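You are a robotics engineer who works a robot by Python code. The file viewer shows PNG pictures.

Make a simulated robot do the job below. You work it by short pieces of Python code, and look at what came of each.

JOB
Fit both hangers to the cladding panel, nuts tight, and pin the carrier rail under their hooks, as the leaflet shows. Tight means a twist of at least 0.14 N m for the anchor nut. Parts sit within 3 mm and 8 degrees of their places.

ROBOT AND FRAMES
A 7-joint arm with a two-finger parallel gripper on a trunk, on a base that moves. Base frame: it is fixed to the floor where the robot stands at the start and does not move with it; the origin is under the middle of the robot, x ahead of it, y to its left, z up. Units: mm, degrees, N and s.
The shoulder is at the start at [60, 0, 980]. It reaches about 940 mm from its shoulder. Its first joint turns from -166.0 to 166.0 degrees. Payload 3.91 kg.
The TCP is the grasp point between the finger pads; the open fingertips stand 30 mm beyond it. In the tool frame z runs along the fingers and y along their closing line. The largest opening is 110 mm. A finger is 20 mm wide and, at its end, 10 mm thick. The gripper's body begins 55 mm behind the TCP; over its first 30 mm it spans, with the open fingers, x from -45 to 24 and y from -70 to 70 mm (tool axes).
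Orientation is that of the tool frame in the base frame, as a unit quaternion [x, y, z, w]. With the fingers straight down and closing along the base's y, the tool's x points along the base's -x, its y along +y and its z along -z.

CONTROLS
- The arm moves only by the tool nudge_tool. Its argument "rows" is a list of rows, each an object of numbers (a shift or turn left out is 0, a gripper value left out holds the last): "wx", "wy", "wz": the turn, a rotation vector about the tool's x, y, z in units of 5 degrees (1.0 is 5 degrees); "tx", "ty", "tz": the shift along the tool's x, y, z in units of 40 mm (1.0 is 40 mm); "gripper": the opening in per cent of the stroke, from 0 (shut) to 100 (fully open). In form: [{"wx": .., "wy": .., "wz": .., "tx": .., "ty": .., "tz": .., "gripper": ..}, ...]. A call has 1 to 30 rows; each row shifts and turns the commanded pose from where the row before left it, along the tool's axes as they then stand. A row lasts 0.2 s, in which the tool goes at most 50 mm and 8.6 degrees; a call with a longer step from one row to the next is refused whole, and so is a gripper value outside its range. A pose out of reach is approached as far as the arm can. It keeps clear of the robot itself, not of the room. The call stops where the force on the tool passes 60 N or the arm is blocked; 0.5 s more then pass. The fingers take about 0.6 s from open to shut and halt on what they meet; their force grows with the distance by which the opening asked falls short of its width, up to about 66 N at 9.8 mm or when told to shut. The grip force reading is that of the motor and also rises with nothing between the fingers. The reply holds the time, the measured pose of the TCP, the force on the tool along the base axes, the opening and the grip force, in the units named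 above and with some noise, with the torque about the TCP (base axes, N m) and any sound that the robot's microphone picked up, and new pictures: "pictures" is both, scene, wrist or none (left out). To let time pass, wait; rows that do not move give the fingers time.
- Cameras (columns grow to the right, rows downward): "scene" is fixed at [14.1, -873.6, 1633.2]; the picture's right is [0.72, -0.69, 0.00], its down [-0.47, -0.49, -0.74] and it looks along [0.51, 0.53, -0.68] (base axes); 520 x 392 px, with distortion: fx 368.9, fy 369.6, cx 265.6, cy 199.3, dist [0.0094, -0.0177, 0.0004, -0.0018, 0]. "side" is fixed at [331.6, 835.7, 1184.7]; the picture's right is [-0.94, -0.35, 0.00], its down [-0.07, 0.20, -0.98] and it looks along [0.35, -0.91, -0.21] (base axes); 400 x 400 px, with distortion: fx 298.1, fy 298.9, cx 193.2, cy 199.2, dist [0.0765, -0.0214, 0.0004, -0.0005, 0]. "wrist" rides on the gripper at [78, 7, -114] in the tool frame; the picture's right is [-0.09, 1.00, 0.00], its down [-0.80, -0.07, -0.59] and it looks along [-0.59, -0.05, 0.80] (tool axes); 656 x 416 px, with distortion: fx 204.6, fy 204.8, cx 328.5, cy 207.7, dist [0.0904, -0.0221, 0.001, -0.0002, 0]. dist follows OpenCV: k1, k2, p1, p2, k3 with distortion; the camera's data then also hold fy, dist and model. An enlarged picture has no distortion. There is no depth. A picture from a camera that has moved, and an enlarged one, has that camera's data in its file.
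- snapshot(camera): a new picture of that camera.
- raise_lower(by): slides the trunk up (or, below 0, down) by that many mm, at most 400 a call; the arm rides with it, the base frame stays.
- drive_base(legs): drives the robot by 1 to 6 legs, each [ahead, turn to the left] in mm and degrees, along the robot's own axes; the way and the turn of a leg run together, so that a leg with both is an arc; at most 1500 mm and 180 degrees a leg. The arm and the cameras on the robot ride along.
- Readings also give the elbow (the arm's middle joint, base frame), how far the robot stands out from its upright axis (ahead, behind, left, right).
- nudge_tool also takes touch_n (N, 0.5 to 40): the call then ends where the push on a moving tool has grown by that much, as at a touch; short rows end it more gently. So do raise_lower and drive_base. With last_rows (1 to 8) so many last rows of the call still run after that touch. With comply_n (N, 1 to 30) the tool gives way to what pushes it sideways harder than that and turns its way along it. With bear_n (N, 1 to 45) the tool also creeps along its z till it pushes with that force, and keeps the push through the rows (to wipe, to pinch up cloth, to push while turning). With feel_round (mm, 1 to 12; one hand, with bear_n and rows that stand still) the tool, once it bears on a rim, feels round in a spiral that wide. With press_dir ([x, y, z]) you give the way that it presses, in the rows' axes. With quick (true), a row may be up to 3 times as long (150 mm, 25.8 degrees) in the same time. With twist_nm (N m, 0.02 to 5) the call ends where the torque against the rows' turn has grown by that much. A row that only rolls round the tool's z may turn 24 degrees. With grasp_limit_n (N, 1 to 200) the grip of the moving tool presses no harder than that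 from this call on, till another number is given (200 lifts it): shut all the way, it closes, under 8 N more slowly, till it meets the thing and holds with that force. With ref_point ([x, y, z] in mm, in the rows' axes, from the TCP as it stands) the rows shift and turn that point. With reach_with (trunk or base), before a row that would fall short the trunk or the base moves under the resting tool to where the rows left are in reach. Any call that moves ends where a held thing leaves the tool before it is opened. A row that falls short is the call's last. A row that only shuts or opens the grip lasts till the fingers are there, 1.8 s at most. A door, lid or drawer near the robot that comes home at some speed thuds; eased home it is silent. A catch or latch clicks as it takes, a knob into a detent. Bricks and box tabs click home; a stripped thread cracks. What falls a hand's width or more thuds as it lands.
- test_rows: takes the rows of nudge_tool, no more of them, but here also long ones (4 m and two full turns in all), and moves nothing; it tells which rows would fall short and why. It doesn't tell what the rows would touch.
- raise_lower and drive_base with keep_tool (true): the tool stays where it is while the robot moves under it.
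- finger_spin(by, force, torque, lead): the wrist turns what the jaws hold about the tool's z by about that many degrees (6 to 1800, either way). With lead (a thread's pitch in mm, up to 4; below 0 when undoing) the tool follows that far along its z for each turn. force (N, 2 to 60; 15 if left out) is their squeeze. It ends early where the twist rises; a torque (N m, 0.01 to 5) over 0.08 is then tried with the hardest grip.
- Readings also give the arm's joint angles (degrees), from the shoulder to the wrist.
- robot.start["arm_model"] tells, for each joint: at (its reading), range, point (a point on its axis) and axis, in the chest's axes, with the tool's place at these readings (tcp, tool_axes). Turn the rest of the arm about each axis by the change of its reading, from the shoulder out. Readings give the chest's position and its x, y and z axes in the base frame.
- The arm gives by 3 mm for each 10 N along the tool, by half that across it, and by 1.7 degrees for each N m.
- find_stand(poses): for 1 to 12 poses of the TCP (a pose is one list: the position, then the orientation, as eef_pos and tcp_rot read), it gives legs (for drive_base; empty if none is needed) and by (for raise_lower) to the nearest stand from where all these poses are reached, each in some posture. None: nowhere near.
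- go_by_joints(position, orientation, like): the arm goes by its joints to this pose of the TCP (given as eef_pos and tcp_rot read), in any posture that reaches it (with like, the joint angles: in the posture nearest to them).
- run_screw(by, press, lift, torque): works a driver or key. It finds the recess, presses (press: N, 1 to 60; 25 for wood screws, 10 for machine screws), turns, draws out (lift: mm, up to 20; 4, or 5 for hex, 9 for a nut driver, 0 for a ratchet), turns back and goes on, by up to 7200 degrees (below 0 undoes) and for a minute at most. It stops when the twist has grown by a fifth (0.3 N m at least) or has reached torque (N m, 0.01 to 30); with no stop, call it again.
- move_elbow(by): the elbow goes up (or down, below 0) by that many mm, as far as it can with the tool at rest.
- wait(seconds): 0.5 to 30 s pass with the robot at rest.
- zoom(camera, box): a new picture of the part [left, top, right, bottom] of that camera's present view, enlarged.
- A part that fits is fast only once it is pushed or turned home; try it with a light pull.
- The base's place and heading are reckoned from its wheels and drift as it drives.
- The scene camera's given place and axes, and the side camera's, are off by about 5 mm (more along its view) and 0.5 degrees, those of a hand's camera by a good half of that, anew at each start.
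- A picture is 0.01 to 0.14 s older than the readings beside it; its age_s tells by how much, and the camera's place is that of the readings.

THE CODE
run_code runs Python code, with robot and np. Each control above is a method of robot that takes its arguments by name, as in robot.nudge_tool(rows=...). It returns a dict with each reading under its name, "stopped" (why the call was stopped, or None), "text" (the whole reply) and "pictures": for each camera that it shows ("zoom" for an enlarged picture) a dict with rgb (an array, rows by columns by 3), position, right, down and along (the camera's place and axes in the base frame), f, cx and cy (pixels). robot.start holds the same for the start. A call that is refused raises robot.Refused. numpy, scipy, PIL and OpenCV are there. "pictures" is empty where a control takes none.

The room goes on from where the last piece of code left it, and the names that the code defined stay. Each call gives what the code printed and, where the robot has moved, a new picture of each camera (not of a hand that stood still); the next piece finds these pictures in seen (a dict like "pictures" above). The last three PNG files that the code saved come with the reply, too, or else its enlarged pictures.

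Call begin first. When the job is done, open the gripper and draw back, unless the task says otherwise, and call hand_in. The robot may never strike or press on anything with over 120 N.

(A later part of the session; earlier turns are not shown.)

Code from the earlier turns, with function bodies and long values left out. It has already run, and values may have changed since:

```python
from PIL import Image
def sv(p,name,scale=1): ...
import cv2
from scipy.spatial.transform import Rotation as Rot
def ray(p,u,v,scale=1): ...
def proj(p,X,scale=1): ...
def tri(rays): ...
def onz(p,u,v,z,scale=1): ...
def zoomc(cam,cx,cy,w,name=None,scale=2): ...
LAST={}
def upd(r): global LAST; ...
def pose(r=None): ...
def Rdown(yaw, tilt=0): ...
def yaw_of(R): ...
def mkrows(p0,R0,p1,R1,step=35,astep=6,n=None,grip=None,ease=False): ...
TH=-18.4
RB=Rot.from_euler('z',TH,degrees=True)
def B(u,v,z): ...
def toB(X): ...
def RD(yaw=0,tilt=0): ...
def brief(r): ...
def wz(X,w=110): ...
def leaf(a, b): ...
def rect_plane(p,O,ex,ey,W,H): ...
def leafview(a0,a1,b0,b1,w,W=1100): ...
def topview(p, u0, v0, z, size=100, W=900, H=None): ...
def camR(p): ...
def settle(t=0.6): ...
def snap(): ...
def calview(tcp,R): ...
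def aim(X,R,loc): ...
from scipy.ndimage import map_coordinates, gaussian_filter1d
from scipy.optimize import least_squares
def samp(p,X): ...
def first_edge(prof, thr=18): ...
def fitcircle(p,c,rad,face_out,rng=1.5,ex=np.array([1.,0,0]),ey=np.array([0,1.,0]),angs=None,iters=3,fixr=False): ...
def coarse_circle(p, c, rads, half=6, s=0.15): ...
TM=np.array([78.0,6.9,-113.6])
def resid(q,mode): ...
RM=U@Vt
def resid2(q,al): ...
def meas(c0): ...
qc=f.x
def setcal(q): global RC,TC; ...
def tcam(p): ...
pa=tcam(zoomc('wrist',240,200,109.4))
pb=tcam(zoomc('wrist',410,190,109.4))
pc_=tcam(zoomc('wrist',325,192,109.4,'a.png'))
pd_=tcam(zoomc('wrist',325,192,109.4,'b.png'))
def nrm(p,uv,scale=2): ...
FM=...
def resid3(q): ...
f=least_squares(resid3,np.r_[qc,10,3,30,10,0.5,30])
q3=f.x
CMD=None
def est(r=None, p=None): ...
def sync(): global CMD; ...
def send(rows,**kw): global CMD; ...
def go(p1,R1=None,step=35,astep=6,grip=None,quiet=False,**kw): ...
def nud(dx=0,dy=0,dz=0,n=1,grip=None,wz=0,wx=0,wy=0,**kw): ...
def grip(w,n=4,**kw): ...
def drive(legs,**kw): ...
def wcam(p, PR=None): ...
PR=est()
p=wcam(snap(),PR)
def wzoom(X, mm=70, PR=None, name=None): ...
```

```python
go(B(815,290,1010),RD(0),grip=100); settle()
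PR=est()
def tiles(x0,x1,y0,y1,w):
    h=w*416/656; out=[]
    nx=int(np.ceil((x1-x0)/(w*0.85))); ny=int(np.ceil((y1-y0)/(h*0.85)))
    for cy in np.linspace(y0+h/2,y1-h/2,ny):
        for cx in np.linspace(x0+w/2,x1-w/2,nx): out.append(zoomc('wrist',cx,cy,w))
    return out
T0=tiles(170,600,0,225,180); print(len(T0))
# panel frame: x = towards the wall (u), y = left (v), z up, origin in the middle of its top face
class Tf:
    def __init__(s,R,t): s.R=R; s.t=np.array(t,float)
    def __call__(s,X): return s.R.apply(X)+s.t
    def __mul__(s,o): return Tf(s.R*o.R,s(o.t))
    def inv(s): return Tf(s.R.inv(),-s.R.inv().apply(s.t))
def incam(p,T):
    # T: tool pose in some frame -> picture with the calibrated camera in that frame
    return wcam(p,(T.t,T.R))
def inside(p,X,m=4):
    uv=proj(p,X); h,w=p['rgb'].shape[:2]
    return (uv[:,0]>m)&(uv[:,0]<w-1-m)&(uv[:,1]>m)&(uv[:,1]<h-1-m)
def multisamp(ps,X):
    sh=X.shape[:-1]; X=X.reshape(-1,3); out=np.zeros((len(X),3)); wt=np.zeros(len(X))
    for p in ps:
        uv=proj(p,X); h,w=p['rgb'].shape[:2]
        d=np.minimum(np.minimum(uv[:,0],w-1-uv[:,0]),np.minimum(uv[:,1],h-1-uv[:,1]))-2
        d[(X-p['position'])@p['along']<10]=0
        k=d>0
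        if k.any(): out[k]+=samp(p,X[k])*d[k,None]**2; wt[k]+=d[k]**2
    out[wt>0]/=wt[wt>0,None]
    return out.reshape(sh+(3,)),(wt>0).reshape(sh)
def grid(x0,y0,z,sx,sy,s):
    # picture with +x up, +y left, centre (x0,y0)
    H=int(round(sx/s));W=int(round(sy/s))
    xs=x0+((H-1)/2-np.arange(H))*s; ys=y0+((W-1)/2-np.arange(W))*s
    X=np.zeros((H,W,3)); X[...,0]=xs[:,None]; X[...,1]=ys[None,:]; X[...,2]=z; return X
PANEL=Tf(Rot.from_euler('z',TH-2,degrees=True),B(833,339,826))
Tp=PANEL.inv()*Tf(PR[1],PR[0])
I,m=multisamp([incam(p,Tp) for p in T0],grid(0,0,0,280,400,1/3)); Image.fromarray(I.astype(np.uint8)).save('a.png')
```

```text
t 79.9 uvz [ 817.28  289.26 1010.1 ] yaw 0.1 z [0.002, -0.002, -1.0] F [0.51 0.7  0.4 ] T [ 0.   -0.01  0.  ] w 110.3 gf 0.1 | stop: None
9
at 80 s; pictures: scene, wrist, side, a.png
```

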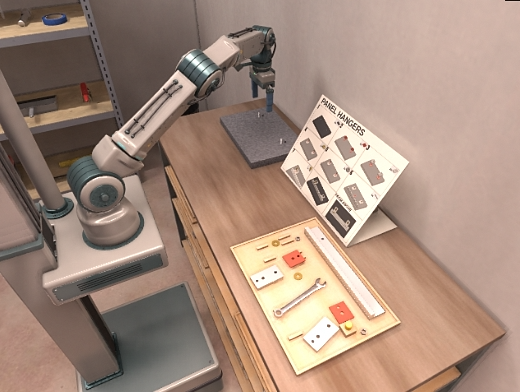

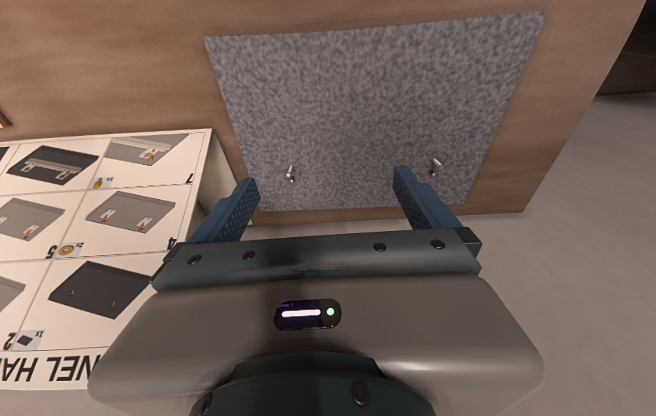

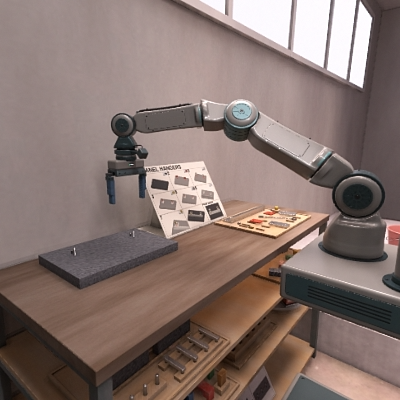

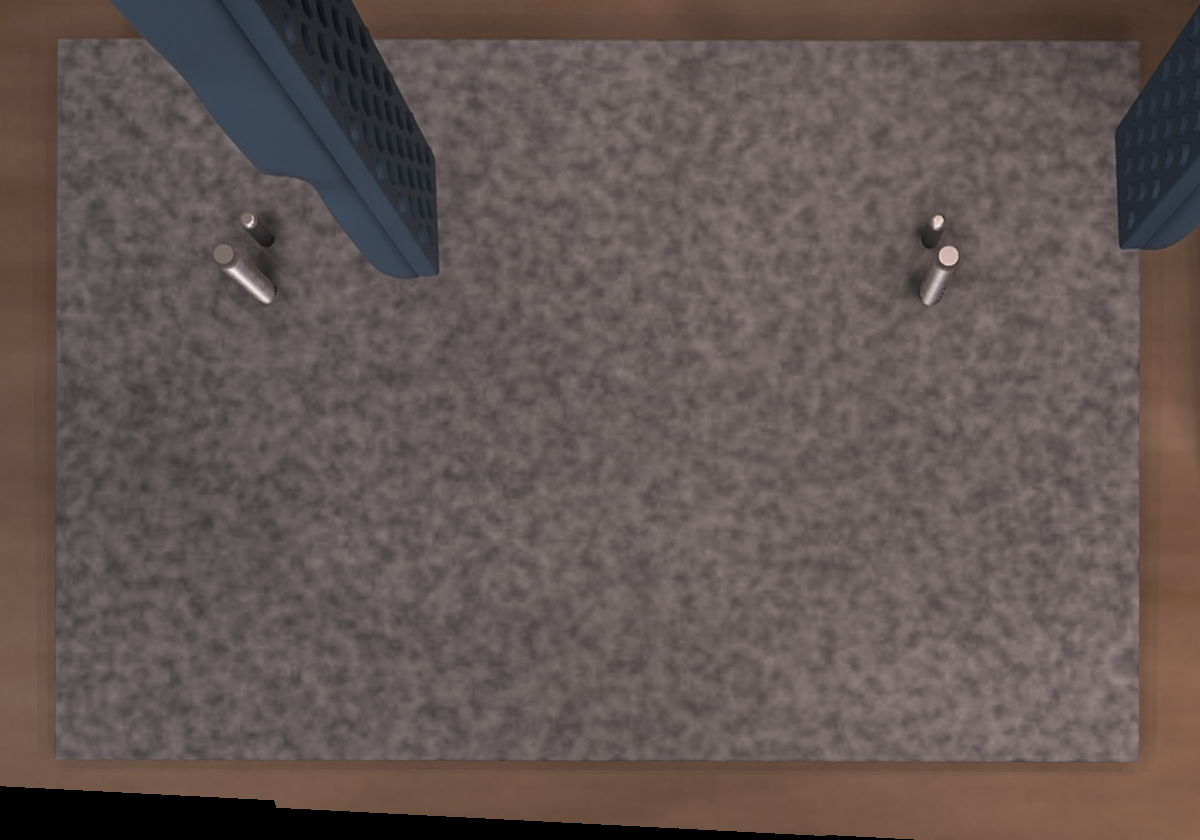

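```python
def tool_ray(T,X):
    # direction (camera frame, z=1) in which X is seen with tool pose T
    v=(T.inv()(X)-TC)@RC; return v/v[...,2:3]
def dT(q): return Tf(Rot.from_rotvec(np.array(q[:3])*1e-3),q[3:6])
def backplane(T,m,z=0):
    o=T(TC); d=T.R.apply(m@RC.T); return o+d*((z-o[2])/d[:,2])[:,None]
for it in range(3):
    ps=[incam(p,Tp) for p in T0]; E=[]
    ts=np.arange(-4,4,0.1)
    for ax,sg,hw,rng_ in [(0,1,120,np.arange(-170,171,4)),(0,-1,120,np.arange(-170,171,4)),(1,1,180,np.arange(-110,111,4)),(1,-1,180,np.arange(-110,111,4))]:
        for a in rng_:
            X=np.zeros((7,len(ts),3)); X[...,ax]=sg*(hw+ts)[None,:]; X[...,1-ax]=a+np.linspace(-1.5,1.5,7)[:,None]
            I,m=multisamp(ps,X)
            if not m.all(): continue
            I=I.mean(0); ch=(I[:,0]-I[:,2])/(I[:,0]+I[:,2])
            if not(0.02<ch[:10].mean()<0.12 and ch[-10:].mean()>0.18): continue
            i=gaussian_filter1d(ch,2,order=1).argmax(); x=X[3,i]
            E.append((ax,sg*hw,tool_ray(Tp,x)))
    axs=np.array([e[0] for e in E]); val=np.array([e[1] for e in E]); ms=np.array([e[2] for e in E])
    f=least_squares(lambda q:backplane(Tp*dT(q),ms)[np.arange(len(E)),axs]-val,np.zeros(6),loss='soft_l1',f_scale=0.1)
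    Tp=Tp*dT(f.x); print(len(E),f.x,np.median(np.abs(f.fun)))
PANEL=Tf(PR[1],PR[0])*Tp.inv(); print(toB(PANEL.t),(RB.inv()*PANEL.R).as_euler('zyx',degrees=True))
MS=0.4
MAPG=grid(0,0,0,240,360,MS)
def bandp(I):
    g=np.log(I.mean(-1).astype(np.float32)+8); return cv2.GaussianBlur(g,(0,0),1.0)-cv2.GaussianBlur(g,(0,0),8)
MAPI,_=multisamp([incam(p,Tp) for p in T0],MAPG); MAP=bandp(MAPI)
def register(pics,T,search=(8,2,1.2),verbose=False,mask=None):
    for sr in search:
        ps=[incam(p,T) for p in pics]
        I,m=multisamp(ps,MAPG); V=bandp(I); h=20; s=int(sr/MS); P3=[];Q=[]
        for i in range(h+s+3,MAP.shape[0]-h-s-3,20):
            for j in range(h+s+3,MAP.shape[1]-h-s-3,20):
                if not m[i-h-6:i+h+7,j-h-6:j+h+7].all(): continue
                x,y=MAPG[i,j,:2]
                if x>10 and (abs(y-115)<35 or abs(y+112)<22): continue
                if x>25 and 40<y<170: continue
                pt=V[i-h:i+h+1,j-h:j+h+1]
                M=cv2.matchTemplate(MAP[i-h-s:i+h+s+1,j-h-s:j+h+s+1],pt,cv2.TM_CCOEFF_NORMED)
                a,b=np.unravel_index(M.argmax(),M.shape)
                if M[a,b]<(0.6 if sr>3 else 0.75) or a in(0,2*s) or b in(0,2*s): continue
                da=0.5*(M[a-1,b]-M[a+1,b])/(M[a-1,b]-2*M[a,b]+M[a+1,b]); db=0.5*(M[a,b-1]-M[a,b+1])/(M[a,b-1]-2*M[a,b]+M[a,b+1])
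                P3.append(MAPG[i,j]-np.array([a+da-s,b+db-s,0])*MS); Q.append(tool_ray(T,MAPG[i,j]))
        if len(P3)<12: raise RuntimeError('few matches %d'%len(P3))
        P3=np.array(P3);Q=np.array(Q)
        f=least_squares(lambda q:(backplane(T*dT(q),Q)-P3)[:,:2].ravel(),np.zeros(6),loss='cauchy',f_scale=0.3 if sr>3 else 0.08)
        T=T*dT(f.x)
        if verbose: print('  reg',len(P3),f.x,'med %.3f'%np.median(np.abs(f.fun)))
    return T,len(P3),float(np.median(np.abs(f.fun)))
def showT(T):
    M=T.R.as_matrix(); return 'pos %s yaw %.2f z-axis %s mrad'%(T.t,yaw_of(T.R),M[:2,2]*1e3)
def locate(first=8,verbose=False):
    global PANEL,TP
    settle(0.5); P,R=est()
    pics=[zoomc('wrist',cx,cy,240) for cx,cy in [(215,80),(425,80),(320,150)]]
    T0_=PANEL.inv()*Tf(*CMD[::-1])
    T,n,e=register(pics,T0_,(first,2,1.2),verbose)
    TP=T; PANEL=Tf(*CMD[::-1])*T.inv()   # panel in the frame of the commanded pose
    print('tool in panel:',showT(T),'n',n,'e %.3f'%e,'| corr',T.t-T0_.t)
    return T
def PD(yaw=0): return Rdown(yaw)
def gop(x,y,z,yaw=0,**kw):
    return go(PANEL([x,y,z]),PANEL.R*PD(yaw),**kw)
SV=[]
for x,y,z,yaw in [(30,-110,100,0),(60,-110,90,0),(20,-60,100,0),(20,-110,100,-40)]:
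    gop(x,y,z,yaw,quiet=True); T=locate(verbose=True)
    p=incam(snap(),T); uv=proj(p,[40,-110,20])[0]; SV.append(incam(zoomc('wrist',uv[0],uv[1],109.4),T))
    uv=proj(p,[40,110,20])[0]; SV.append(incam(zoomc('wrist',uv[0],uv[1],109.4),T))
Image.fromarray(np.hstack([multisamp([p],grid(40,-110,26,50,30,0.1))[0] for p in SV[::2]]).astype(np.uint8)).save('a.png')
```

```text
98 [99.92  2.05 -2.55 -0.53 28.52 -4.84] 0.048534151101989664
103 [-120.19   -4.74    0.28    7.65  -33.67   11.38] 0.010157132515416833
245 [20.76  0.18 -0.03 -0.32  5.9  -2.01] 0.03938342829619046
[839.43 339.33 826.97] [-2.14  0.14  0.03]
  reg 427 [ 3.44  1.15 -1.83 -1.32 -1.49  1.65] med 0.017
  reg 455 [-0.01 -0.01 -0.04  0.    0.   -0.01] med 0.013
  reg 450 [ 0.03  0.01  0.01 -0.    0.   -0.  ] med 0.013
tool in panel: pos [  31.32 -111.48   98.36] yaw 0.11 z-axis [-1.15 -3.46] mrad n 450 e 0.013 | corr [ 1.32 -1.48 -1.64]
  reg 334 [-4.32 -2.1  -1.87  0.97 -0.88  0.16] med 0.016
  reg 364 [ 0.02 -0.05 -0.    0.    0.   -0.  ] med 0.013
  reg 365 [ 0.03  0.06  0.   -0.    0.   -0.  ] med 0.013
tool in panel: pos [  59.03 -110.88   89.85] yaw 0.11 z-axis [2.09 4.27] mrad n 365 e 0.013 | corr [-0.97 -0.88 -0.15]
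  reg 560 [ 2.75  1.92 -0.07  0.4   0.12 -1.57] med 0.019
  reg 598 [ 0.07 -0.13 -0.02  0.01  0.01 -0.01] med 0.015
  reg 598 [-0.01  0.02 -0.   -0.   -0.    0.  ] med 0.015
tool in panel: pos [ 19.58 -59.87 101.58] yaw 0.01 z-axis [-1.8  -2.81] mrad n 598 e 0.015 | corr [-0.42  0.13  1.58]
  reg 415 [-4.37  1.09  3.34  0.39  2.14 -0.2 ] med 0.017
  reg 480 [ 0.01  0.01 -0.01 -0.    0.    0.  ] med 0.016
  reg 481 [ 0.02 -0.09  0.01  0.01  0.   -0.  ] med 0.016
tool in panel: pos [  21.08 -108.1   100.2 ] yaw -40.19 z-axis [2.02 3.97] mrad n 481 e 0.016 | corr [1.08 1.9  0.2 ]
at 87 s; pictures: scene, wrist, side, a.png
```

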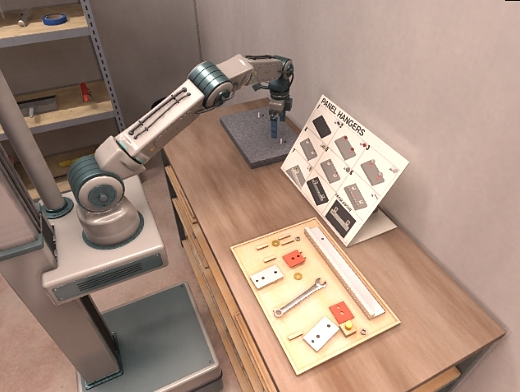

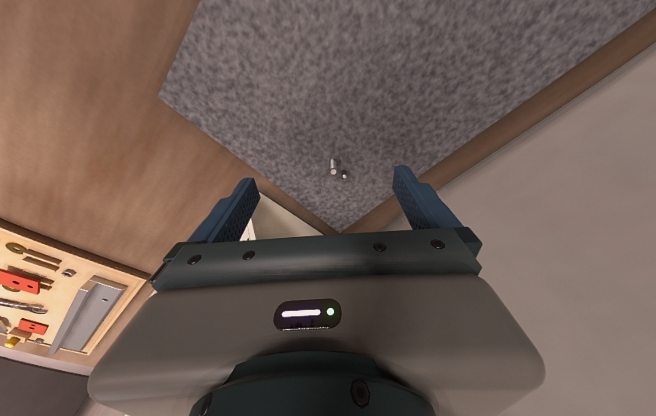

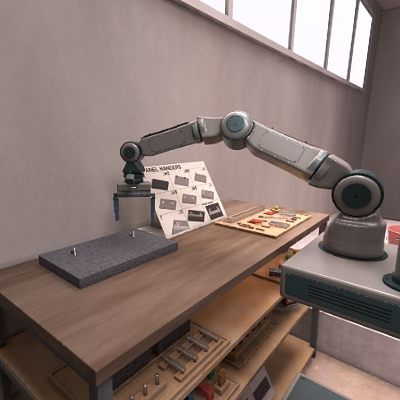

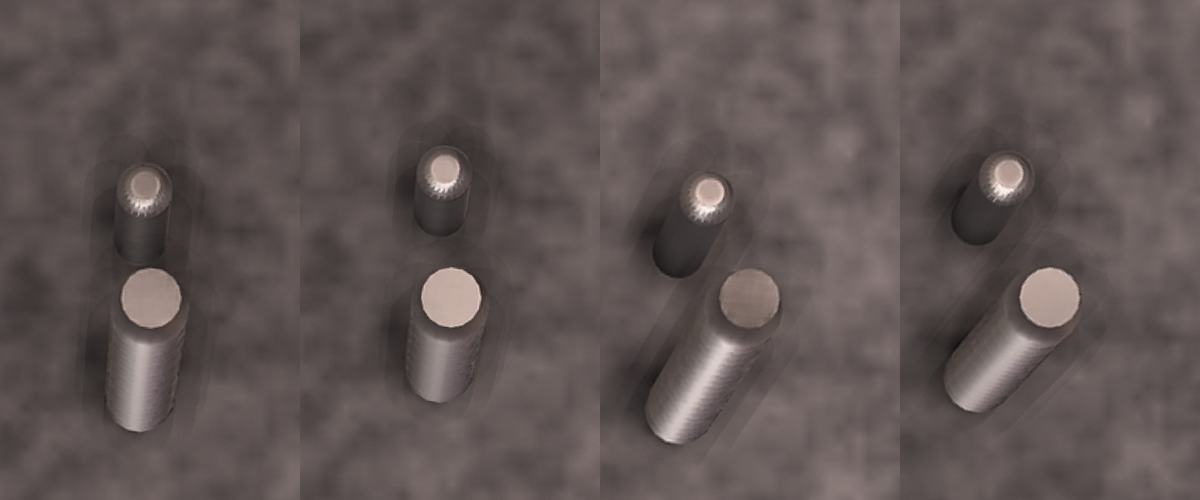

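```python
rs=[];rd=[]
for p in SV[::2]:
    c,r_,e=fitcircle(p,[35.2,-110.1,26],3.0,False,rng=0.8); print(c,r_,e); o=p['position']; rs.append((o,(c-o)/np.linalg.norm(c-o)))
print('stud',tri(rs))
for p,uv in zip(SV[::2],[(145,186),(444-300,169),(708-600,191),(1008-900,174)]):
    c=np.array([40+(249.5-uv[1])*0.1,-110+(149.5-uv[0])*0.1,26]); o=p['position']; rd.append((o,(c-o)/np.linalg.norm(c-o)))
print('dowel',tri(rd))
go(B(620,200,990),RD(0))
go(B(600,-200,990),RD(0))
go(B(660,-470,920),RD(0)); settle(); PR=est()
ps=[wcam(p,PR) for p in tiles(130,500,0,225,190)]
def Bgrid(u,v,z,su,sv_,s):
    G=grid(u,v,z,su,sv_,s); return RB.apply(G.reshape(-1,3)).reshape(G.shape)
Image.fromarray(multisamp(ps,Bgrid(630,-470,812,250,250,0.25))[0].astype(np.uint8)).save('a.png')
```

```text
[  35.2  -110.12   26.  ] 2.9752189818819694 0.016326475581159183
[  35.25 -110.12   26.  ] 2.973573771108397 0.014002949798924691
[  35.15 -109.96   26.  ] 2.965139995382208 0.022471751785974048
[  35.23 -109.98   26.  ] 2.9724582322504673 0.017504715929981485
stud (array([  35.44, -110.15,   25.44]), [0.01, 0.0, 0.01, 0.01])
dowel (array([  53.72, -110.18,   11.72]), [0.09, 0.04, 0.15, 0.05])
t 89.6 uvz [620.85 200.84 989.1 ] yaw -0.1 z [-0.002, -0.002, -1.0] F [-0.03 -0.22  0.3 ] T [ 0.02  0.02 -0.02] w 110.3 gf 0.0 | stop: None
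t 92.5 uvz [ 599.76 -200.54  987.1 ] yaw -0.1 z [0.0, 0.0, -1.0] F [-0.25  0.13 -0.4 ] T [ 0.    0.03 -0.01] w 110.3 gf 0.1 | stop: None
t 94.8 uvz [ 660.44 -470.38  919.3 ] yaw -0.1 z [0.002, 0.002, -1.0] F [-0.1  -0.66  0.9 ] T [ 0.03 -0.01 -0.01] w 110.3 gf 0.0 | stop: None
at 95 s; pictures: scene, wrist, side, a.png
```

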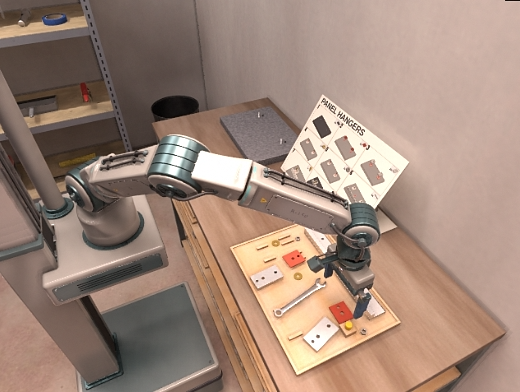

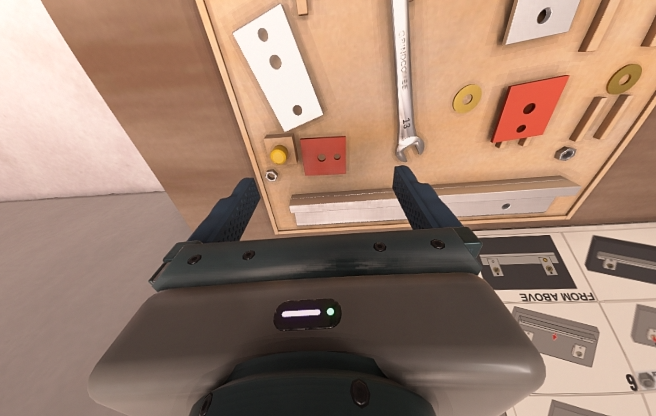

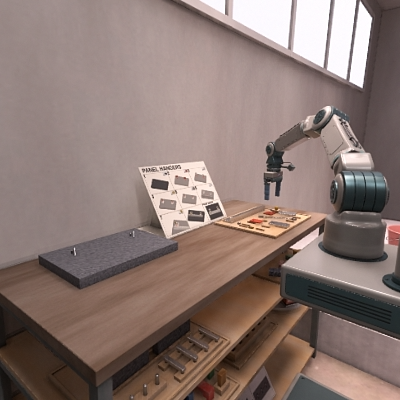

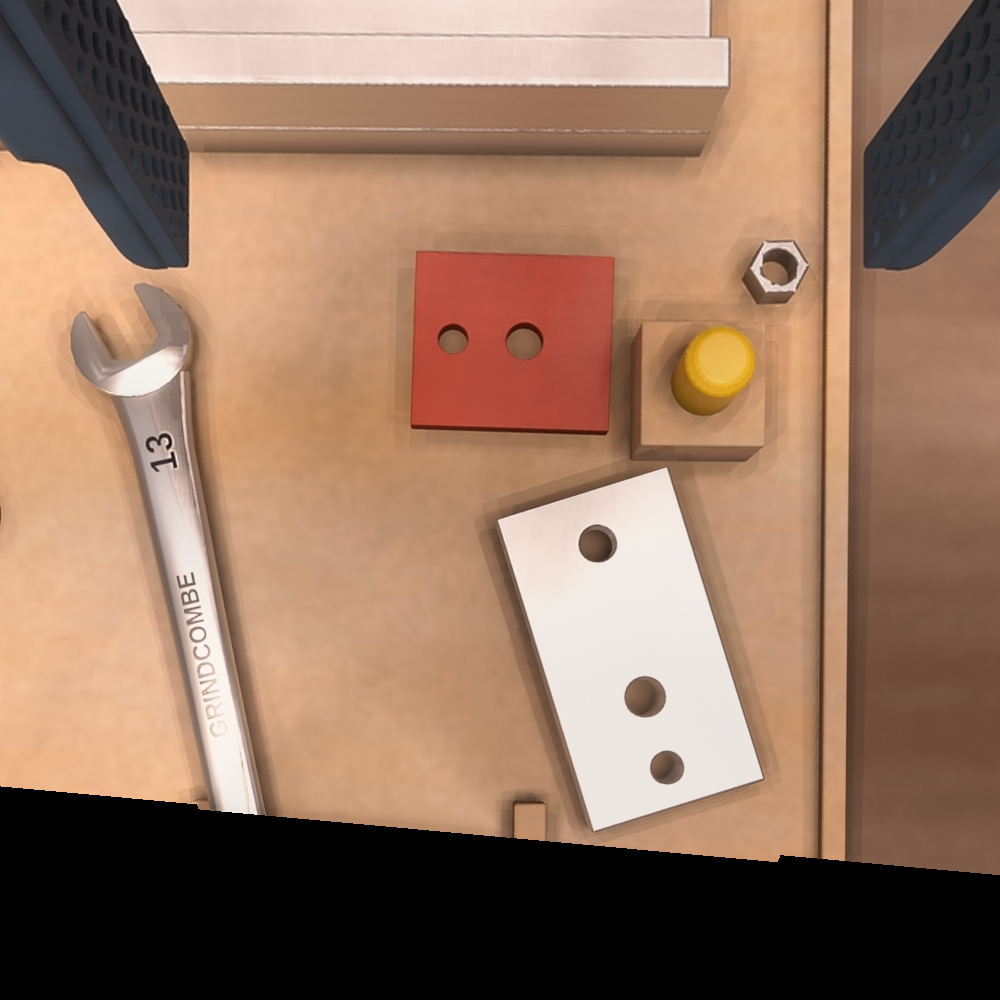

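```python
def seg(a,b,n_out,step=1.5,skip=None):
    a=np.array(a,float);b=np.array(b,float); L=np.linalg.norm(b-a); out=[]
    for t in np.arange(1.5,L-1.4,step): out.append((a+(b-a)*t/L,np.array(n_out,float)))
    return out
def circ(c,r,hole,n=36):
    out=[]
    for a in np.linspace(0,2*np.pi,n,endpoint=False):
        d=np.array([np.cos(a),np.sin(a),0]); out.append((np.array(c,float)+r*d,-d if hole else d))
    return out
def rectm(x0,x1,hw,z=0):
    return [seg((x0,-hw,z),(x0,hw,z),(-1,0,0)),seg((x1,-hw,z),(x1,hw,z),(1,0,0)),seg((x0,hw,z),(x1,hw,z),(0,1,0)),seg((x0,-hw,z),(x1,-hw,z),(0,-1,0))]
PADM=rectm(-22,28,22)+[circ((0,0,0),4.65,True),circ((18,0,0),3.8,True)]
def fitmodel(ps,T,model,rngs=(3,1.5,0.7,0.5),dof=(0,1,2,3,4,5),keep=None,free=(),verbose=False):
    # T: model pose in the frame of the pictures' cameras; free: groups whose offset is estimated
    if isinstance(ps,dict): ps=[ps]
    Pm=np.array([e[0] for g in model for e in g]); N=np.array([e[1] for g in model for e in g]); G=np.array([i for i,g in enumerate(model) for e in g])
    dof=list(dof); free=list(free); off=np.zeros(len(model))
    for rng in rngs:
        ts=np.arange(-rng,rng,0.05); idx=[];O=[];D=[]
        for p in ps:
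            X=Pm[:,None,:]+N[:,None,:]*(ts[None,:]+off[G][:,None])[...,None]; Xw=T(X.reshape(-1,3)).reshape(X.shape)
            pr=samp(p,Xw); ok=inside(p,Xw[:,0])&inside(p,Xw[:,-1])
            if keep is not None: ok&=keep(T(Pm),p)
            for k in np.where(ok)[0]:
                i=first_edge(pr[k])
                if i is None: continue
                x=T(Pm[k]+N[k]*(off[G[k]]+np.interp(i,np.arange(len(ts)),ts))); idx.append(k);O.append(p['position']);D.append(x-p['position'])
        idx=np.array(idx);O=np.array(O);D=np.array(D)
        def full(q):
            v=np.zeros(6); v[dof]=q[:len(dof)]; o=np.zeros(len(model)); o[free]=q[len(dof):]; return v,o
        def res(q):
            v,o_=full(q); Ti=(T*dT(v)).inv(); o=Ti(O); d=Ti.R.apply(D)
            x=o+d*((Pm[idx,2]-o[:,2])/d[:,2])[:,None]
            return ((x-Pm[idx])*N[idx]).sum(1)-o_[G[idx]]
        f=least_squares(res,np.r_[np.zeros(len(dof)),off[free]],loss='cauchy',f_scale=max(0.06,rng*0.1))
        v,off=full(f.x); T=T*dT(v)
    info=dict(n=len(idx),med=float(np.median(np.abs(f.fun))),off=off,grp=[round(float(np.median(f.fun[G[idx]==g])),2) if (G[idx]==g).any() else None for g in range(len(model))])
    if verbose: print(info)
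    return T,info
def showB(T): return 'uvz %s ypr %s'%(toB(T.t),(RB.inv()*T.R).as_euler('ZYX',degrees=True))
def BT(u,v,z,yaw): return Tf(RB*Rot.from_euler('z',yaw,degrees=True),B(u,v,z))
p=wzoom(B(670,-476,812),70,PR)
T,i=fitmodel(p,BT(669.7,-476,812,88.5),PADM,dof=(2,3,4,5),free=(4,5),verbose=True); print(showB(T))
T,i=fitmodel(p,T,PADM,rngs=(0.7,0.5),free=(4,5),verbose=True); print(showB(T))
PAD2=T
yaw=(RB.inv()*T.R).as_euler('ZYX',degrees=True)[0]
go(T([2,0,0])+[0,0,70],RD(yaw),grip=52/1.1); settle(); print(LAST['joint angles'])
p=wzoom(T.t,80,CMD,'a.png'); T,i=fitmodel(p,T,PADM,free=(4,5),verbose=True); print(showB(T))
```

```text
{'n': 192, 'med': 0.03782216499259761, 'off': array([ 0.  ,  0.  ,  0.  ,  0.  , -0.16, -0.14]), 'grp': [0.02, -0.01, -0.0, -0.04, 0.0, 0.03]}
uvz [ 671.28 -476.35  807.95] ypr [88.12  0.    0.  ]
{'n': 192, 'med': 0.034292888430589946, 'off': array([ 0.  ,  0.  ,  0.  ,  0.  , -0.16, -0.08]), 'grp': [-0.0, -0.02, 0.01, -0.01, 0.0, -0.04]}
uvz [ 671.26 -476.33  808.  ] ypr [88.04  0.41  0.13]
t 98.9 uvz [ 671.38 -474.75  877.6 ] yaw 87.9 z [0.001, 0.002, -1.0] F [-0.85 -0.6  -1.1 ] T [-0.02  0.02 -0.01] w 52.7 gf 0.0 | stop: None
[68.8, 64.3, 48.8, 64.4, -46.2, 69.5, -110.4]
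{'n': 192, 'med': 0.049284159967781446, 'off': array([ 0.  ,  0.  ,  0.  ,  0.  , -0.17, -0.11]), 'grp': [-0.03, 0.08, 0.01, 0.0, -0.01, 0.0]}
uvz [ 671.12 -474.95  808.81] ypr [88.55 -0.59  0.86]
at 100 s; pictures: scene, wrist, side, a.png
```

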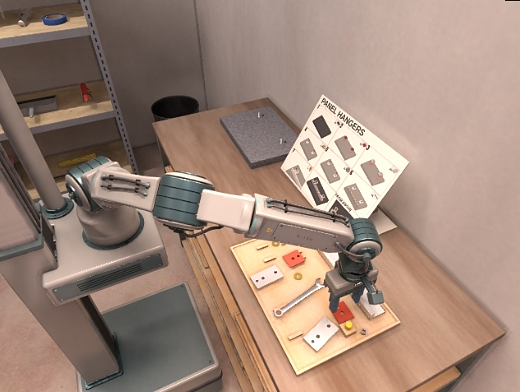

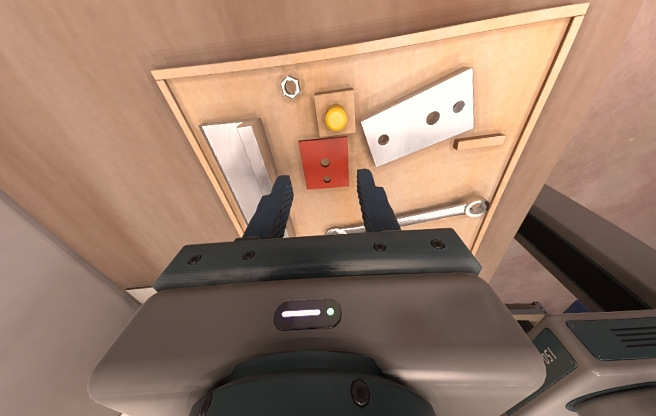

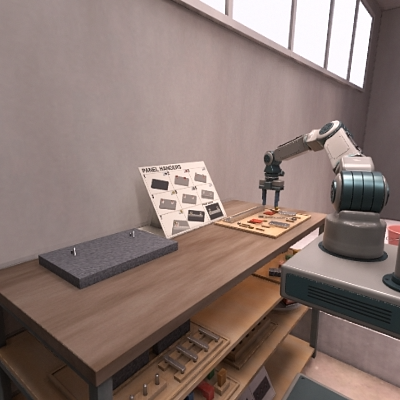

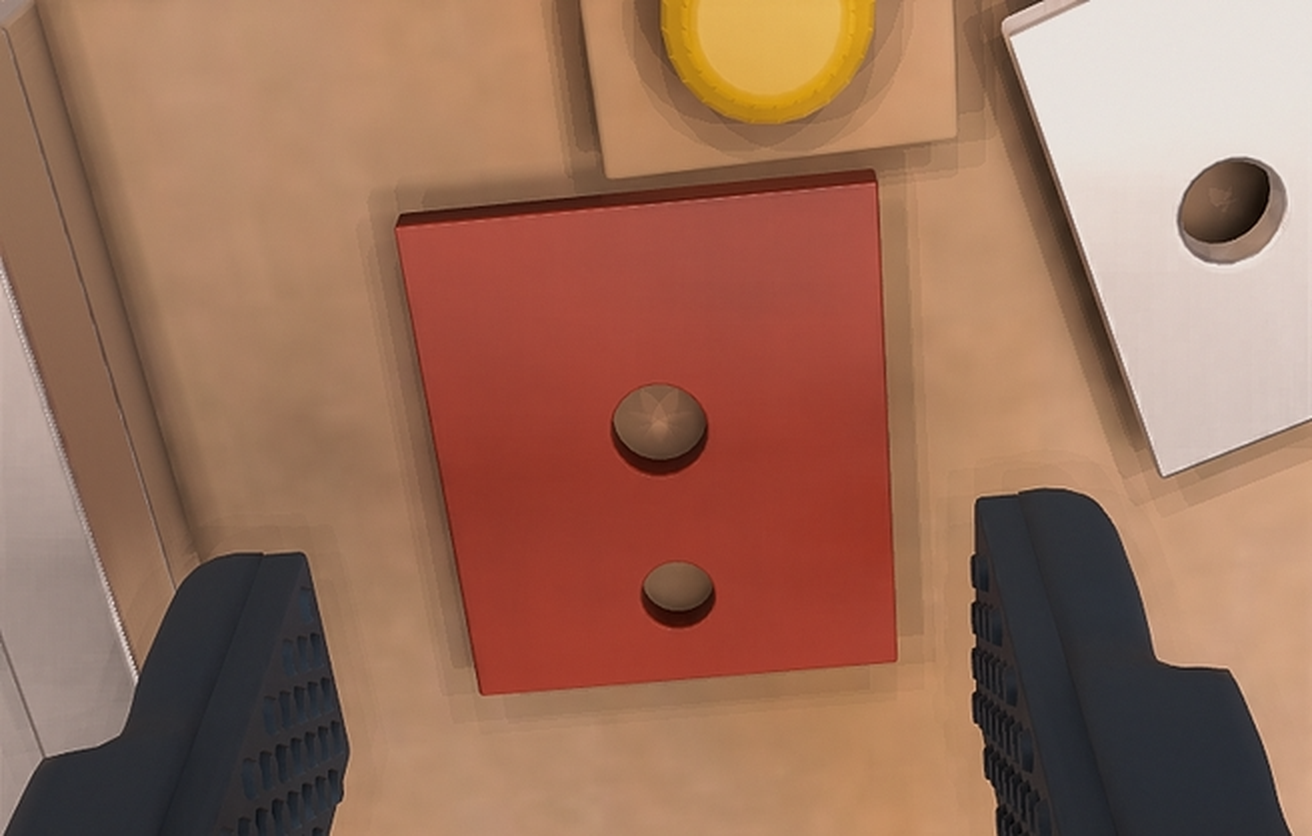

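```python
def toolT(): return Tf(CMD[1],CMD[0])
def tz(X,mm=70,name=None):
    # zoom at a point of the tool frame; picture with the camera in the tool frame
    c=RC.T@(np.array(X,float)-TC); uv=proj(tcam(WP0),X)[0]
    w=max(109.4,mm*204.6/c[2]*np.linalg.norm(c)/c[2]*656/416)
    return tcam(zoomc('wrist',uv[0],uv[1],min(w,656),name))
WP0=snap()
def fkeep(w):
    # drop model points hidden by the fingers (tool frame pictures)
    def k(X,p):
        o=TC; ok=np.ones(len(X),bool)
        for s in np.linspace(0.45,1.0,45):
            Y=o+(X-o)*s
            ok&=~((np.abs(Y[:,0])<13)&(Y[:,2]<32)&(np.abs(Y[:,1])>w/2-1.5)&(np.abs(Y[:,1])<w/2+19))
        return ok
    return k
def showt(T): return 'xyz %s ypr %s'%(T.t,(Rot.from_quat([0,1,0,0]).inv()*T.R).as_euler('ZYX',degrees=True))
go(T([2,0,0])+[0,0,36],RD(88.3)); settle()
Tt=toolT().inv()*T; p=tz(Tt.t); Tt,i=fitmodel(p,Tt,PADM,keep=fkeep(52),free=(4,5)); print(showt(Tt),i)
r=nud(dz=13,n=26,touch_n=3); brief(r)
r=settle(); brief(r)
Tt=toolT().inv()*T; p=tz(Tt.t,70,'a.png'); Tt,i=fitmodel(p,Tt,PADM,keep=fkeep(52),free=(4,5)); print(showt(Tt),i)
```

```text
t 100.2 uvz [ 671.22 -473.01  845.2 ] yaw 88.3 z [0.003, 0.0, -1.0] F [0.03 0.54 0.2 ] T [-0.01  0.01 -0.01] w 52.7 gf 0.0 | stop: None
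xyz [ 1.34  0.31 35.57] ypr [ 0.05 -0.65  0.52] {'n': 192, 'med': 0.051959359667373306, 'off': array([ 0.  ,  0.  ,  0.  ,  0.  , -0.18, -0.08]), 'grp': [-0.06, 0.03, 0.04, -0.01, -0.01, -0.0]}
t 104.5 uvz [ 671.41 -473.58  839.4 ] yaw 88.3 z [0.003, 0.0, -1.0] F [0.79 0.47 1.1 ] T [0.02 0.02 0.  ] w 52.7 gf 0.0 | stop: stopped in row 16: the force on the tool changed by as much as was asked; the commanded pose now lies on the row's line, as far along as the tool got
t 105.2 uvz [ 671.41 -473.58  839.5 ] yaw 88.3 z [0.003, 0.0, -1.0] F [0.41 0.23 0.69] T [0.01 0.03 0.02] w 52.7 gf 0.1 | stop: None
xyz [ 2.11  0.33 29.83] ypr [ 0.06 -0.62  0.5 ] {'n': 192, 'med': 0.05125646624894367, 'off': array([ 0.  ,  0.  ,  0.  ,  0.  , -0.19, -0.06]), 'grp': [-0.05, 0.01, 0.04, -0.01, -0.0, 0.0]}
at 105 s; pictures: scene, wrist, side, a.png
```

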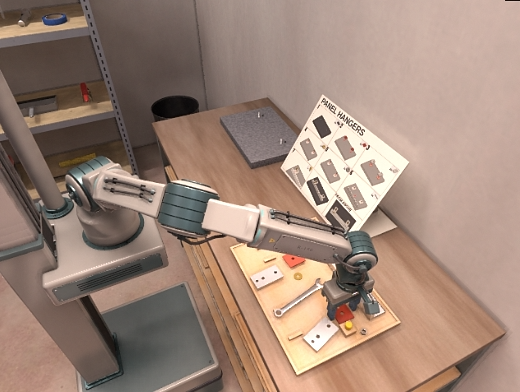

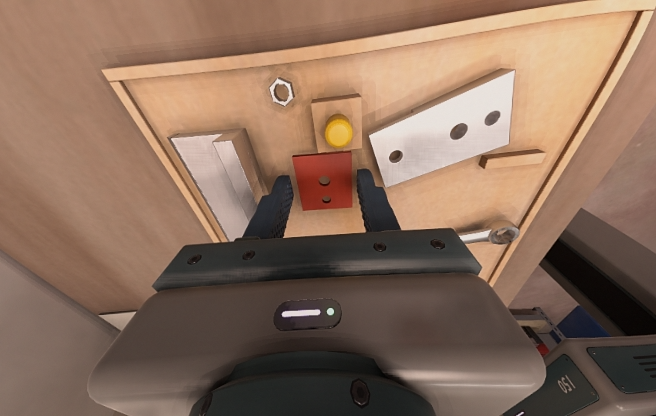

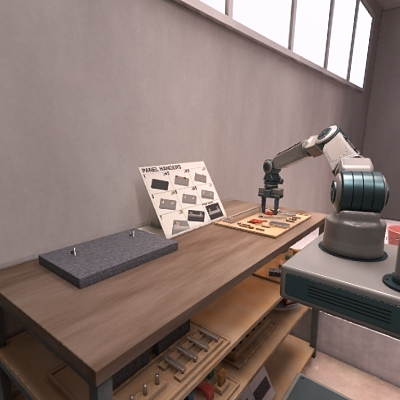

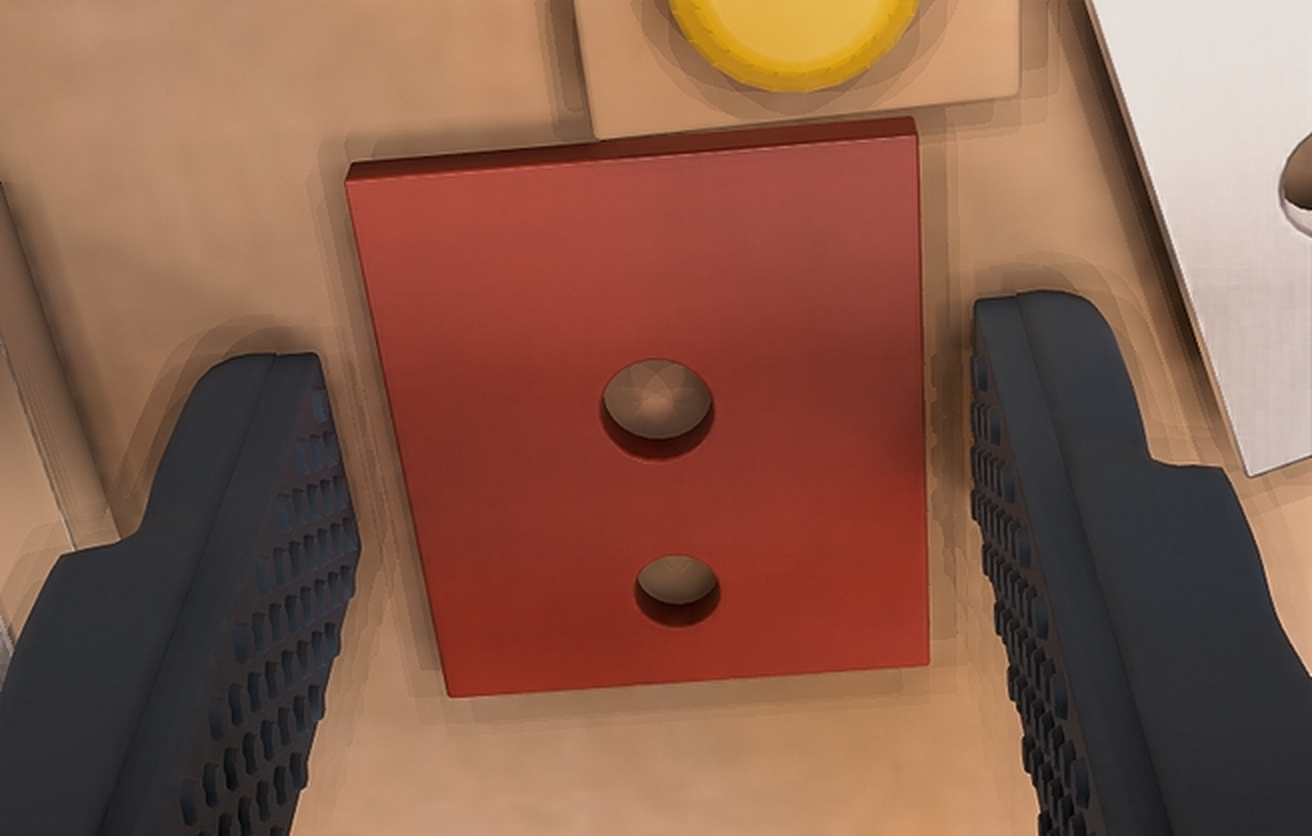

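```python
for zt in (27.0,27.5):
    s=(zt-TC[2])/(Tt.t[2]-TC[2]); T1=Tf(Rot.from_quat([0,1,0,0]),TC+(Tt.t-TC)*s)
    c1=fitcircle(p,T1.t,4.7,True,rng=0.8); c2=fitcircle(p,T1([17.7,0,0]),3.8,True,rng=0.8); print(c1,c2,np.linalg.norm(c1[0]-c2[0]))
    T1=Tf(T1.R,c1[0]); T1,i=fitmodel(p,T1,PADM,dof=(2,),keep=fkeep(52),free=(0,1,2,3,4,5),rngs=(1.5,0.7,0.5)); print(i)
r=nud(dz=-0.2); 
r=grip(0,n=6,grasp_limit_n=25); brief(r); r=settle(); brief(r)
r=nud(dz=-5,n=3); brief(r)
r=nud(dz=-45,n=4); r=settle(); brief(r)
p=tz([2,0,27],70,'a.png'); Tt,i=fitmodel(p,Tt,PADM,keep=fkeep(44),free=(4,5)); print(showt(Tt),i)
```

```text
(array([ 3.76,  0.53, 27.  ]), np.float64(4.732430152430681), 0.025701185874852595) (array([-14.11,   0.49,  27.  ]), np.float64(3.8101774354546674), 0.05700207432544491) 17.876182118891997
{'n': 192, 'med': 0.03272896911541745, 'off': array([-0.48, -0.19, -0.42, -0.48, -0.08,  0.05]), 'grp': [-0.02, -0.01, 0.0, -0.01, -0.0, -0.01]}
(array([ 3.49,  0.49, 27.5 ]), np.float64(4.748876963336709), 0.025800427887205934) (array([-14.45,   0.46,  27.5 ]), np.float64(3.8232391813387543), 0.05722490138962866) 17.938427047205515
{'n': 192, 'med': 0.03349438039287767, 'off': array([-0.41, -0.1 , -0.35, -0.41, -0.1 ,  0.01]), 'grp': [-0.02, -0.0, 0.01, -0.01, -0.0, -0.0]}
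t 107.7 uvz [ 671.47 -473.14  839.5 ] yaw 88.3 z [0.003, 0.0, -1.0] F [-0.27  0.11  0.41] T [-0.02 -0.01  0.03] w 43.4 gf 19.2 | stop: None
t 108.3 uvz [ 671.47 -473.45  839.4 ] yaw 88.3 z [0.0, 0.0, -1.0] F [ 0.19 -0.    0.24] T [0.   0.03 0.02] w 43.4 gf 20.1 | stop: None
t 109.2 uvz [ 670.59 -474.28  845.1 ] yaw 88.3 z [0.003, 0.0, -1.0] F [-0.73 -0.35 -0.2 ] T [-0.    0.01  0.01] w 43.4 gf 19.9 | stop: None
t 111.0 uvz [ 670.65 -475.1   888.6 ] yaw 88.3 z [0.003, 0.0, -1.0] F [ 0.16 -0.26 -0.12] T [0.05 0.02 0.05] w 43.4 gf 19.8 | stop: None
xyz [ 2.64 -0.16 29.03] ypr [-0.3  -0.12 -0.26] {'n': 146, 'med': 0.04397622734000706, 'off': array([ 0.  ,  0.  ,  0.  ,  0.  , -0.08, -0.03]), 'grp': [0.01, -0.04, -0.21, -0.01, -0.0, 0.0]}
at 111 s; pictures: scene, wrist, side, a.png
```

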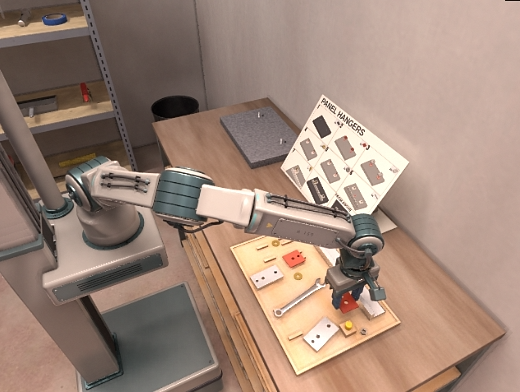

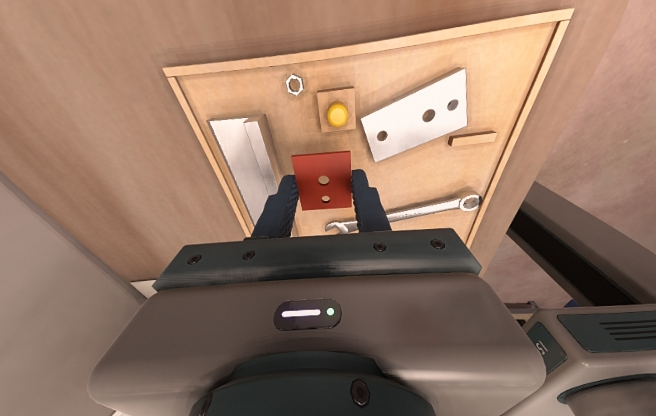

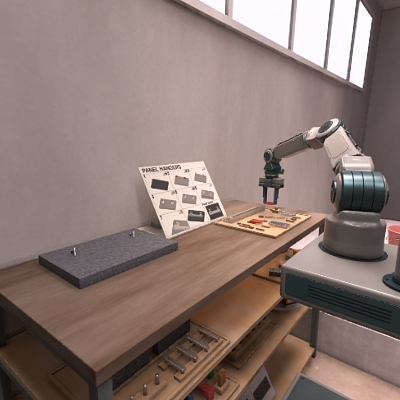

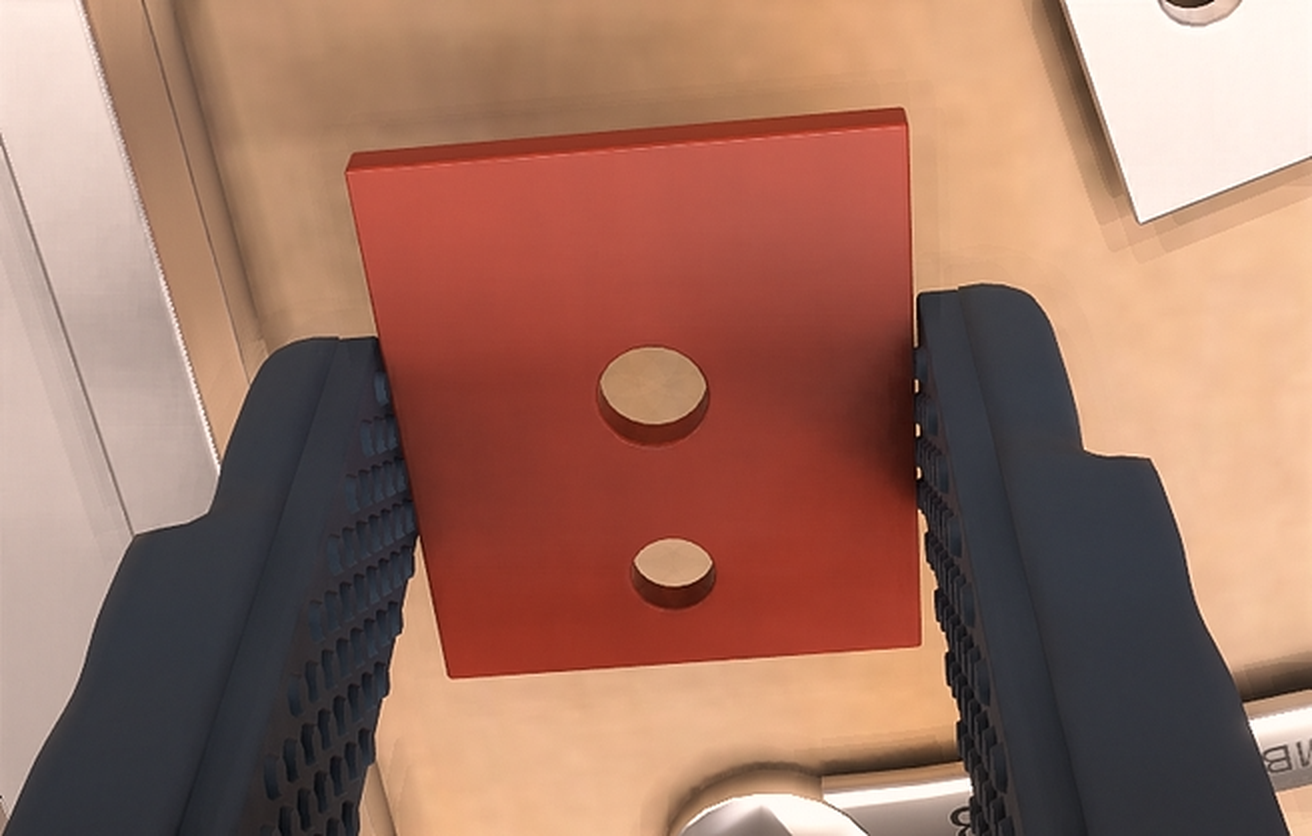

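```python
PADM=rectm(-21.65,27.95,21.67)+[circ((0,0,0),4.76,True),circ((18,0,0),3.83,True)]
Tt,i=fitmodel(p,Tt,PADM,keep=fkeep(44)); print(showt(Tt),i)
HOLD=Tt
def to_panel(y=-110,yaw=0):
    P=toB(CMD[0])
    go(B(P[0],P[1],985),quiet=True)
    go(B(600,max(P[1],-250),985),RD(yaw/2),quiet=True)
    g=toB(PANEL([0,y,0]))
    go(B(640,min(g[1],260),985),RD(yaw),quiet=True)
    gop(25,y,125,yaw)
to_panel()
T=locate()
def goal_tool(part_goal,hold):
    return part_goal*hold.inv()
def PT(x,y,z,yaw=0): return Tf(Rot.from_euler('z',yaw,degrees=True),[x,y,z])
def goT(Tg,**kw):
    W=PANEL*Tg; return go(W.t,W.R,**kw)
SR=np.array([35.3,-110.1]); SL=np.array([35.3,110.1])
def flat(hold):
    # keep the tool upright: only the part's place and turn about z count
    e=(Rot.from_quat([0,1,0,0]).inv()*hold.R).as_euler('ZYX')[0]
    return Tf(Rot.from_quat([0,1,0,0])*Rot.from_euler('z',e),hold.t)
goT(goal_tool(PT(*SR,25.5+3+15),flat(HOLD)),step=15); T=locate()
p=tz([2,0,27],70,'a.png'); HOLD,i=fitmodel(p,HOLD,PADM,keep=fkeep(44)); print(showt(HOLD),i); print('part in panel',(T*HOLD).t,(T*HOLD).R.as_euler('ZYX',degrees=True))
```

```text
xyz [ 3.66  0.   27.11] ypr [-0.38  0.9  -0.38] {'n': 147, 'med': 0.05004768562341038, 'off': array([0., 0., 0., 0., 0., 0.]), 'grp': [0.02, -0.01, 0.04, 0.0, 0.05, 0.01]}
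t 120.6 uvz [860.31 230.54 953.5 ] yaw -2.1 z [0.0, 0.0, -1.0] F [-0.66  0.41 -0.4 ] T [-0.01 -0.01 -0.01] w 43.4 gf 19.7 | stop: None
tool in panel: pos [  25.07 -107.64  125.7 ] yaw -0.04 z-axis [ 0.64 -0.21] mrad n 491 e 0.013 | corr [0.07 2.36 0.7 ]
t 122.3 uvz [871.85 227.22 897.2 ] yaw -1.6 z [-0.002, -0.0, -1.0] F [ 0.25 -0.13  0.3 ] T [ 0.03 -0.03 -0.02] w 43.4 gf 19.6 | stop: None
tool in panel: pos [  37.22 -110.85   69.81] yaw 0.45 z-axis [-0.92 -0.43] mrad n 331 e 0.011 | corr [-1.74 -0.77 -0.8 ]
xyz [ 3.48 -0.06 27.62] ypr [0.03 0.6  0.03] {'n': 147, 'med': 0.05307855433919837, 'off': array([0., 0., 0., 0., 0., 0.]), 'grp': [0.23, 0.04, 0.0, -0.0, -0.01, 0.02]}
part in panel [  33.72 -110.95   42.2 ] [0.48 0.65 0.01]
at 123 s; pictures: scene, wrist, side, a.png
```

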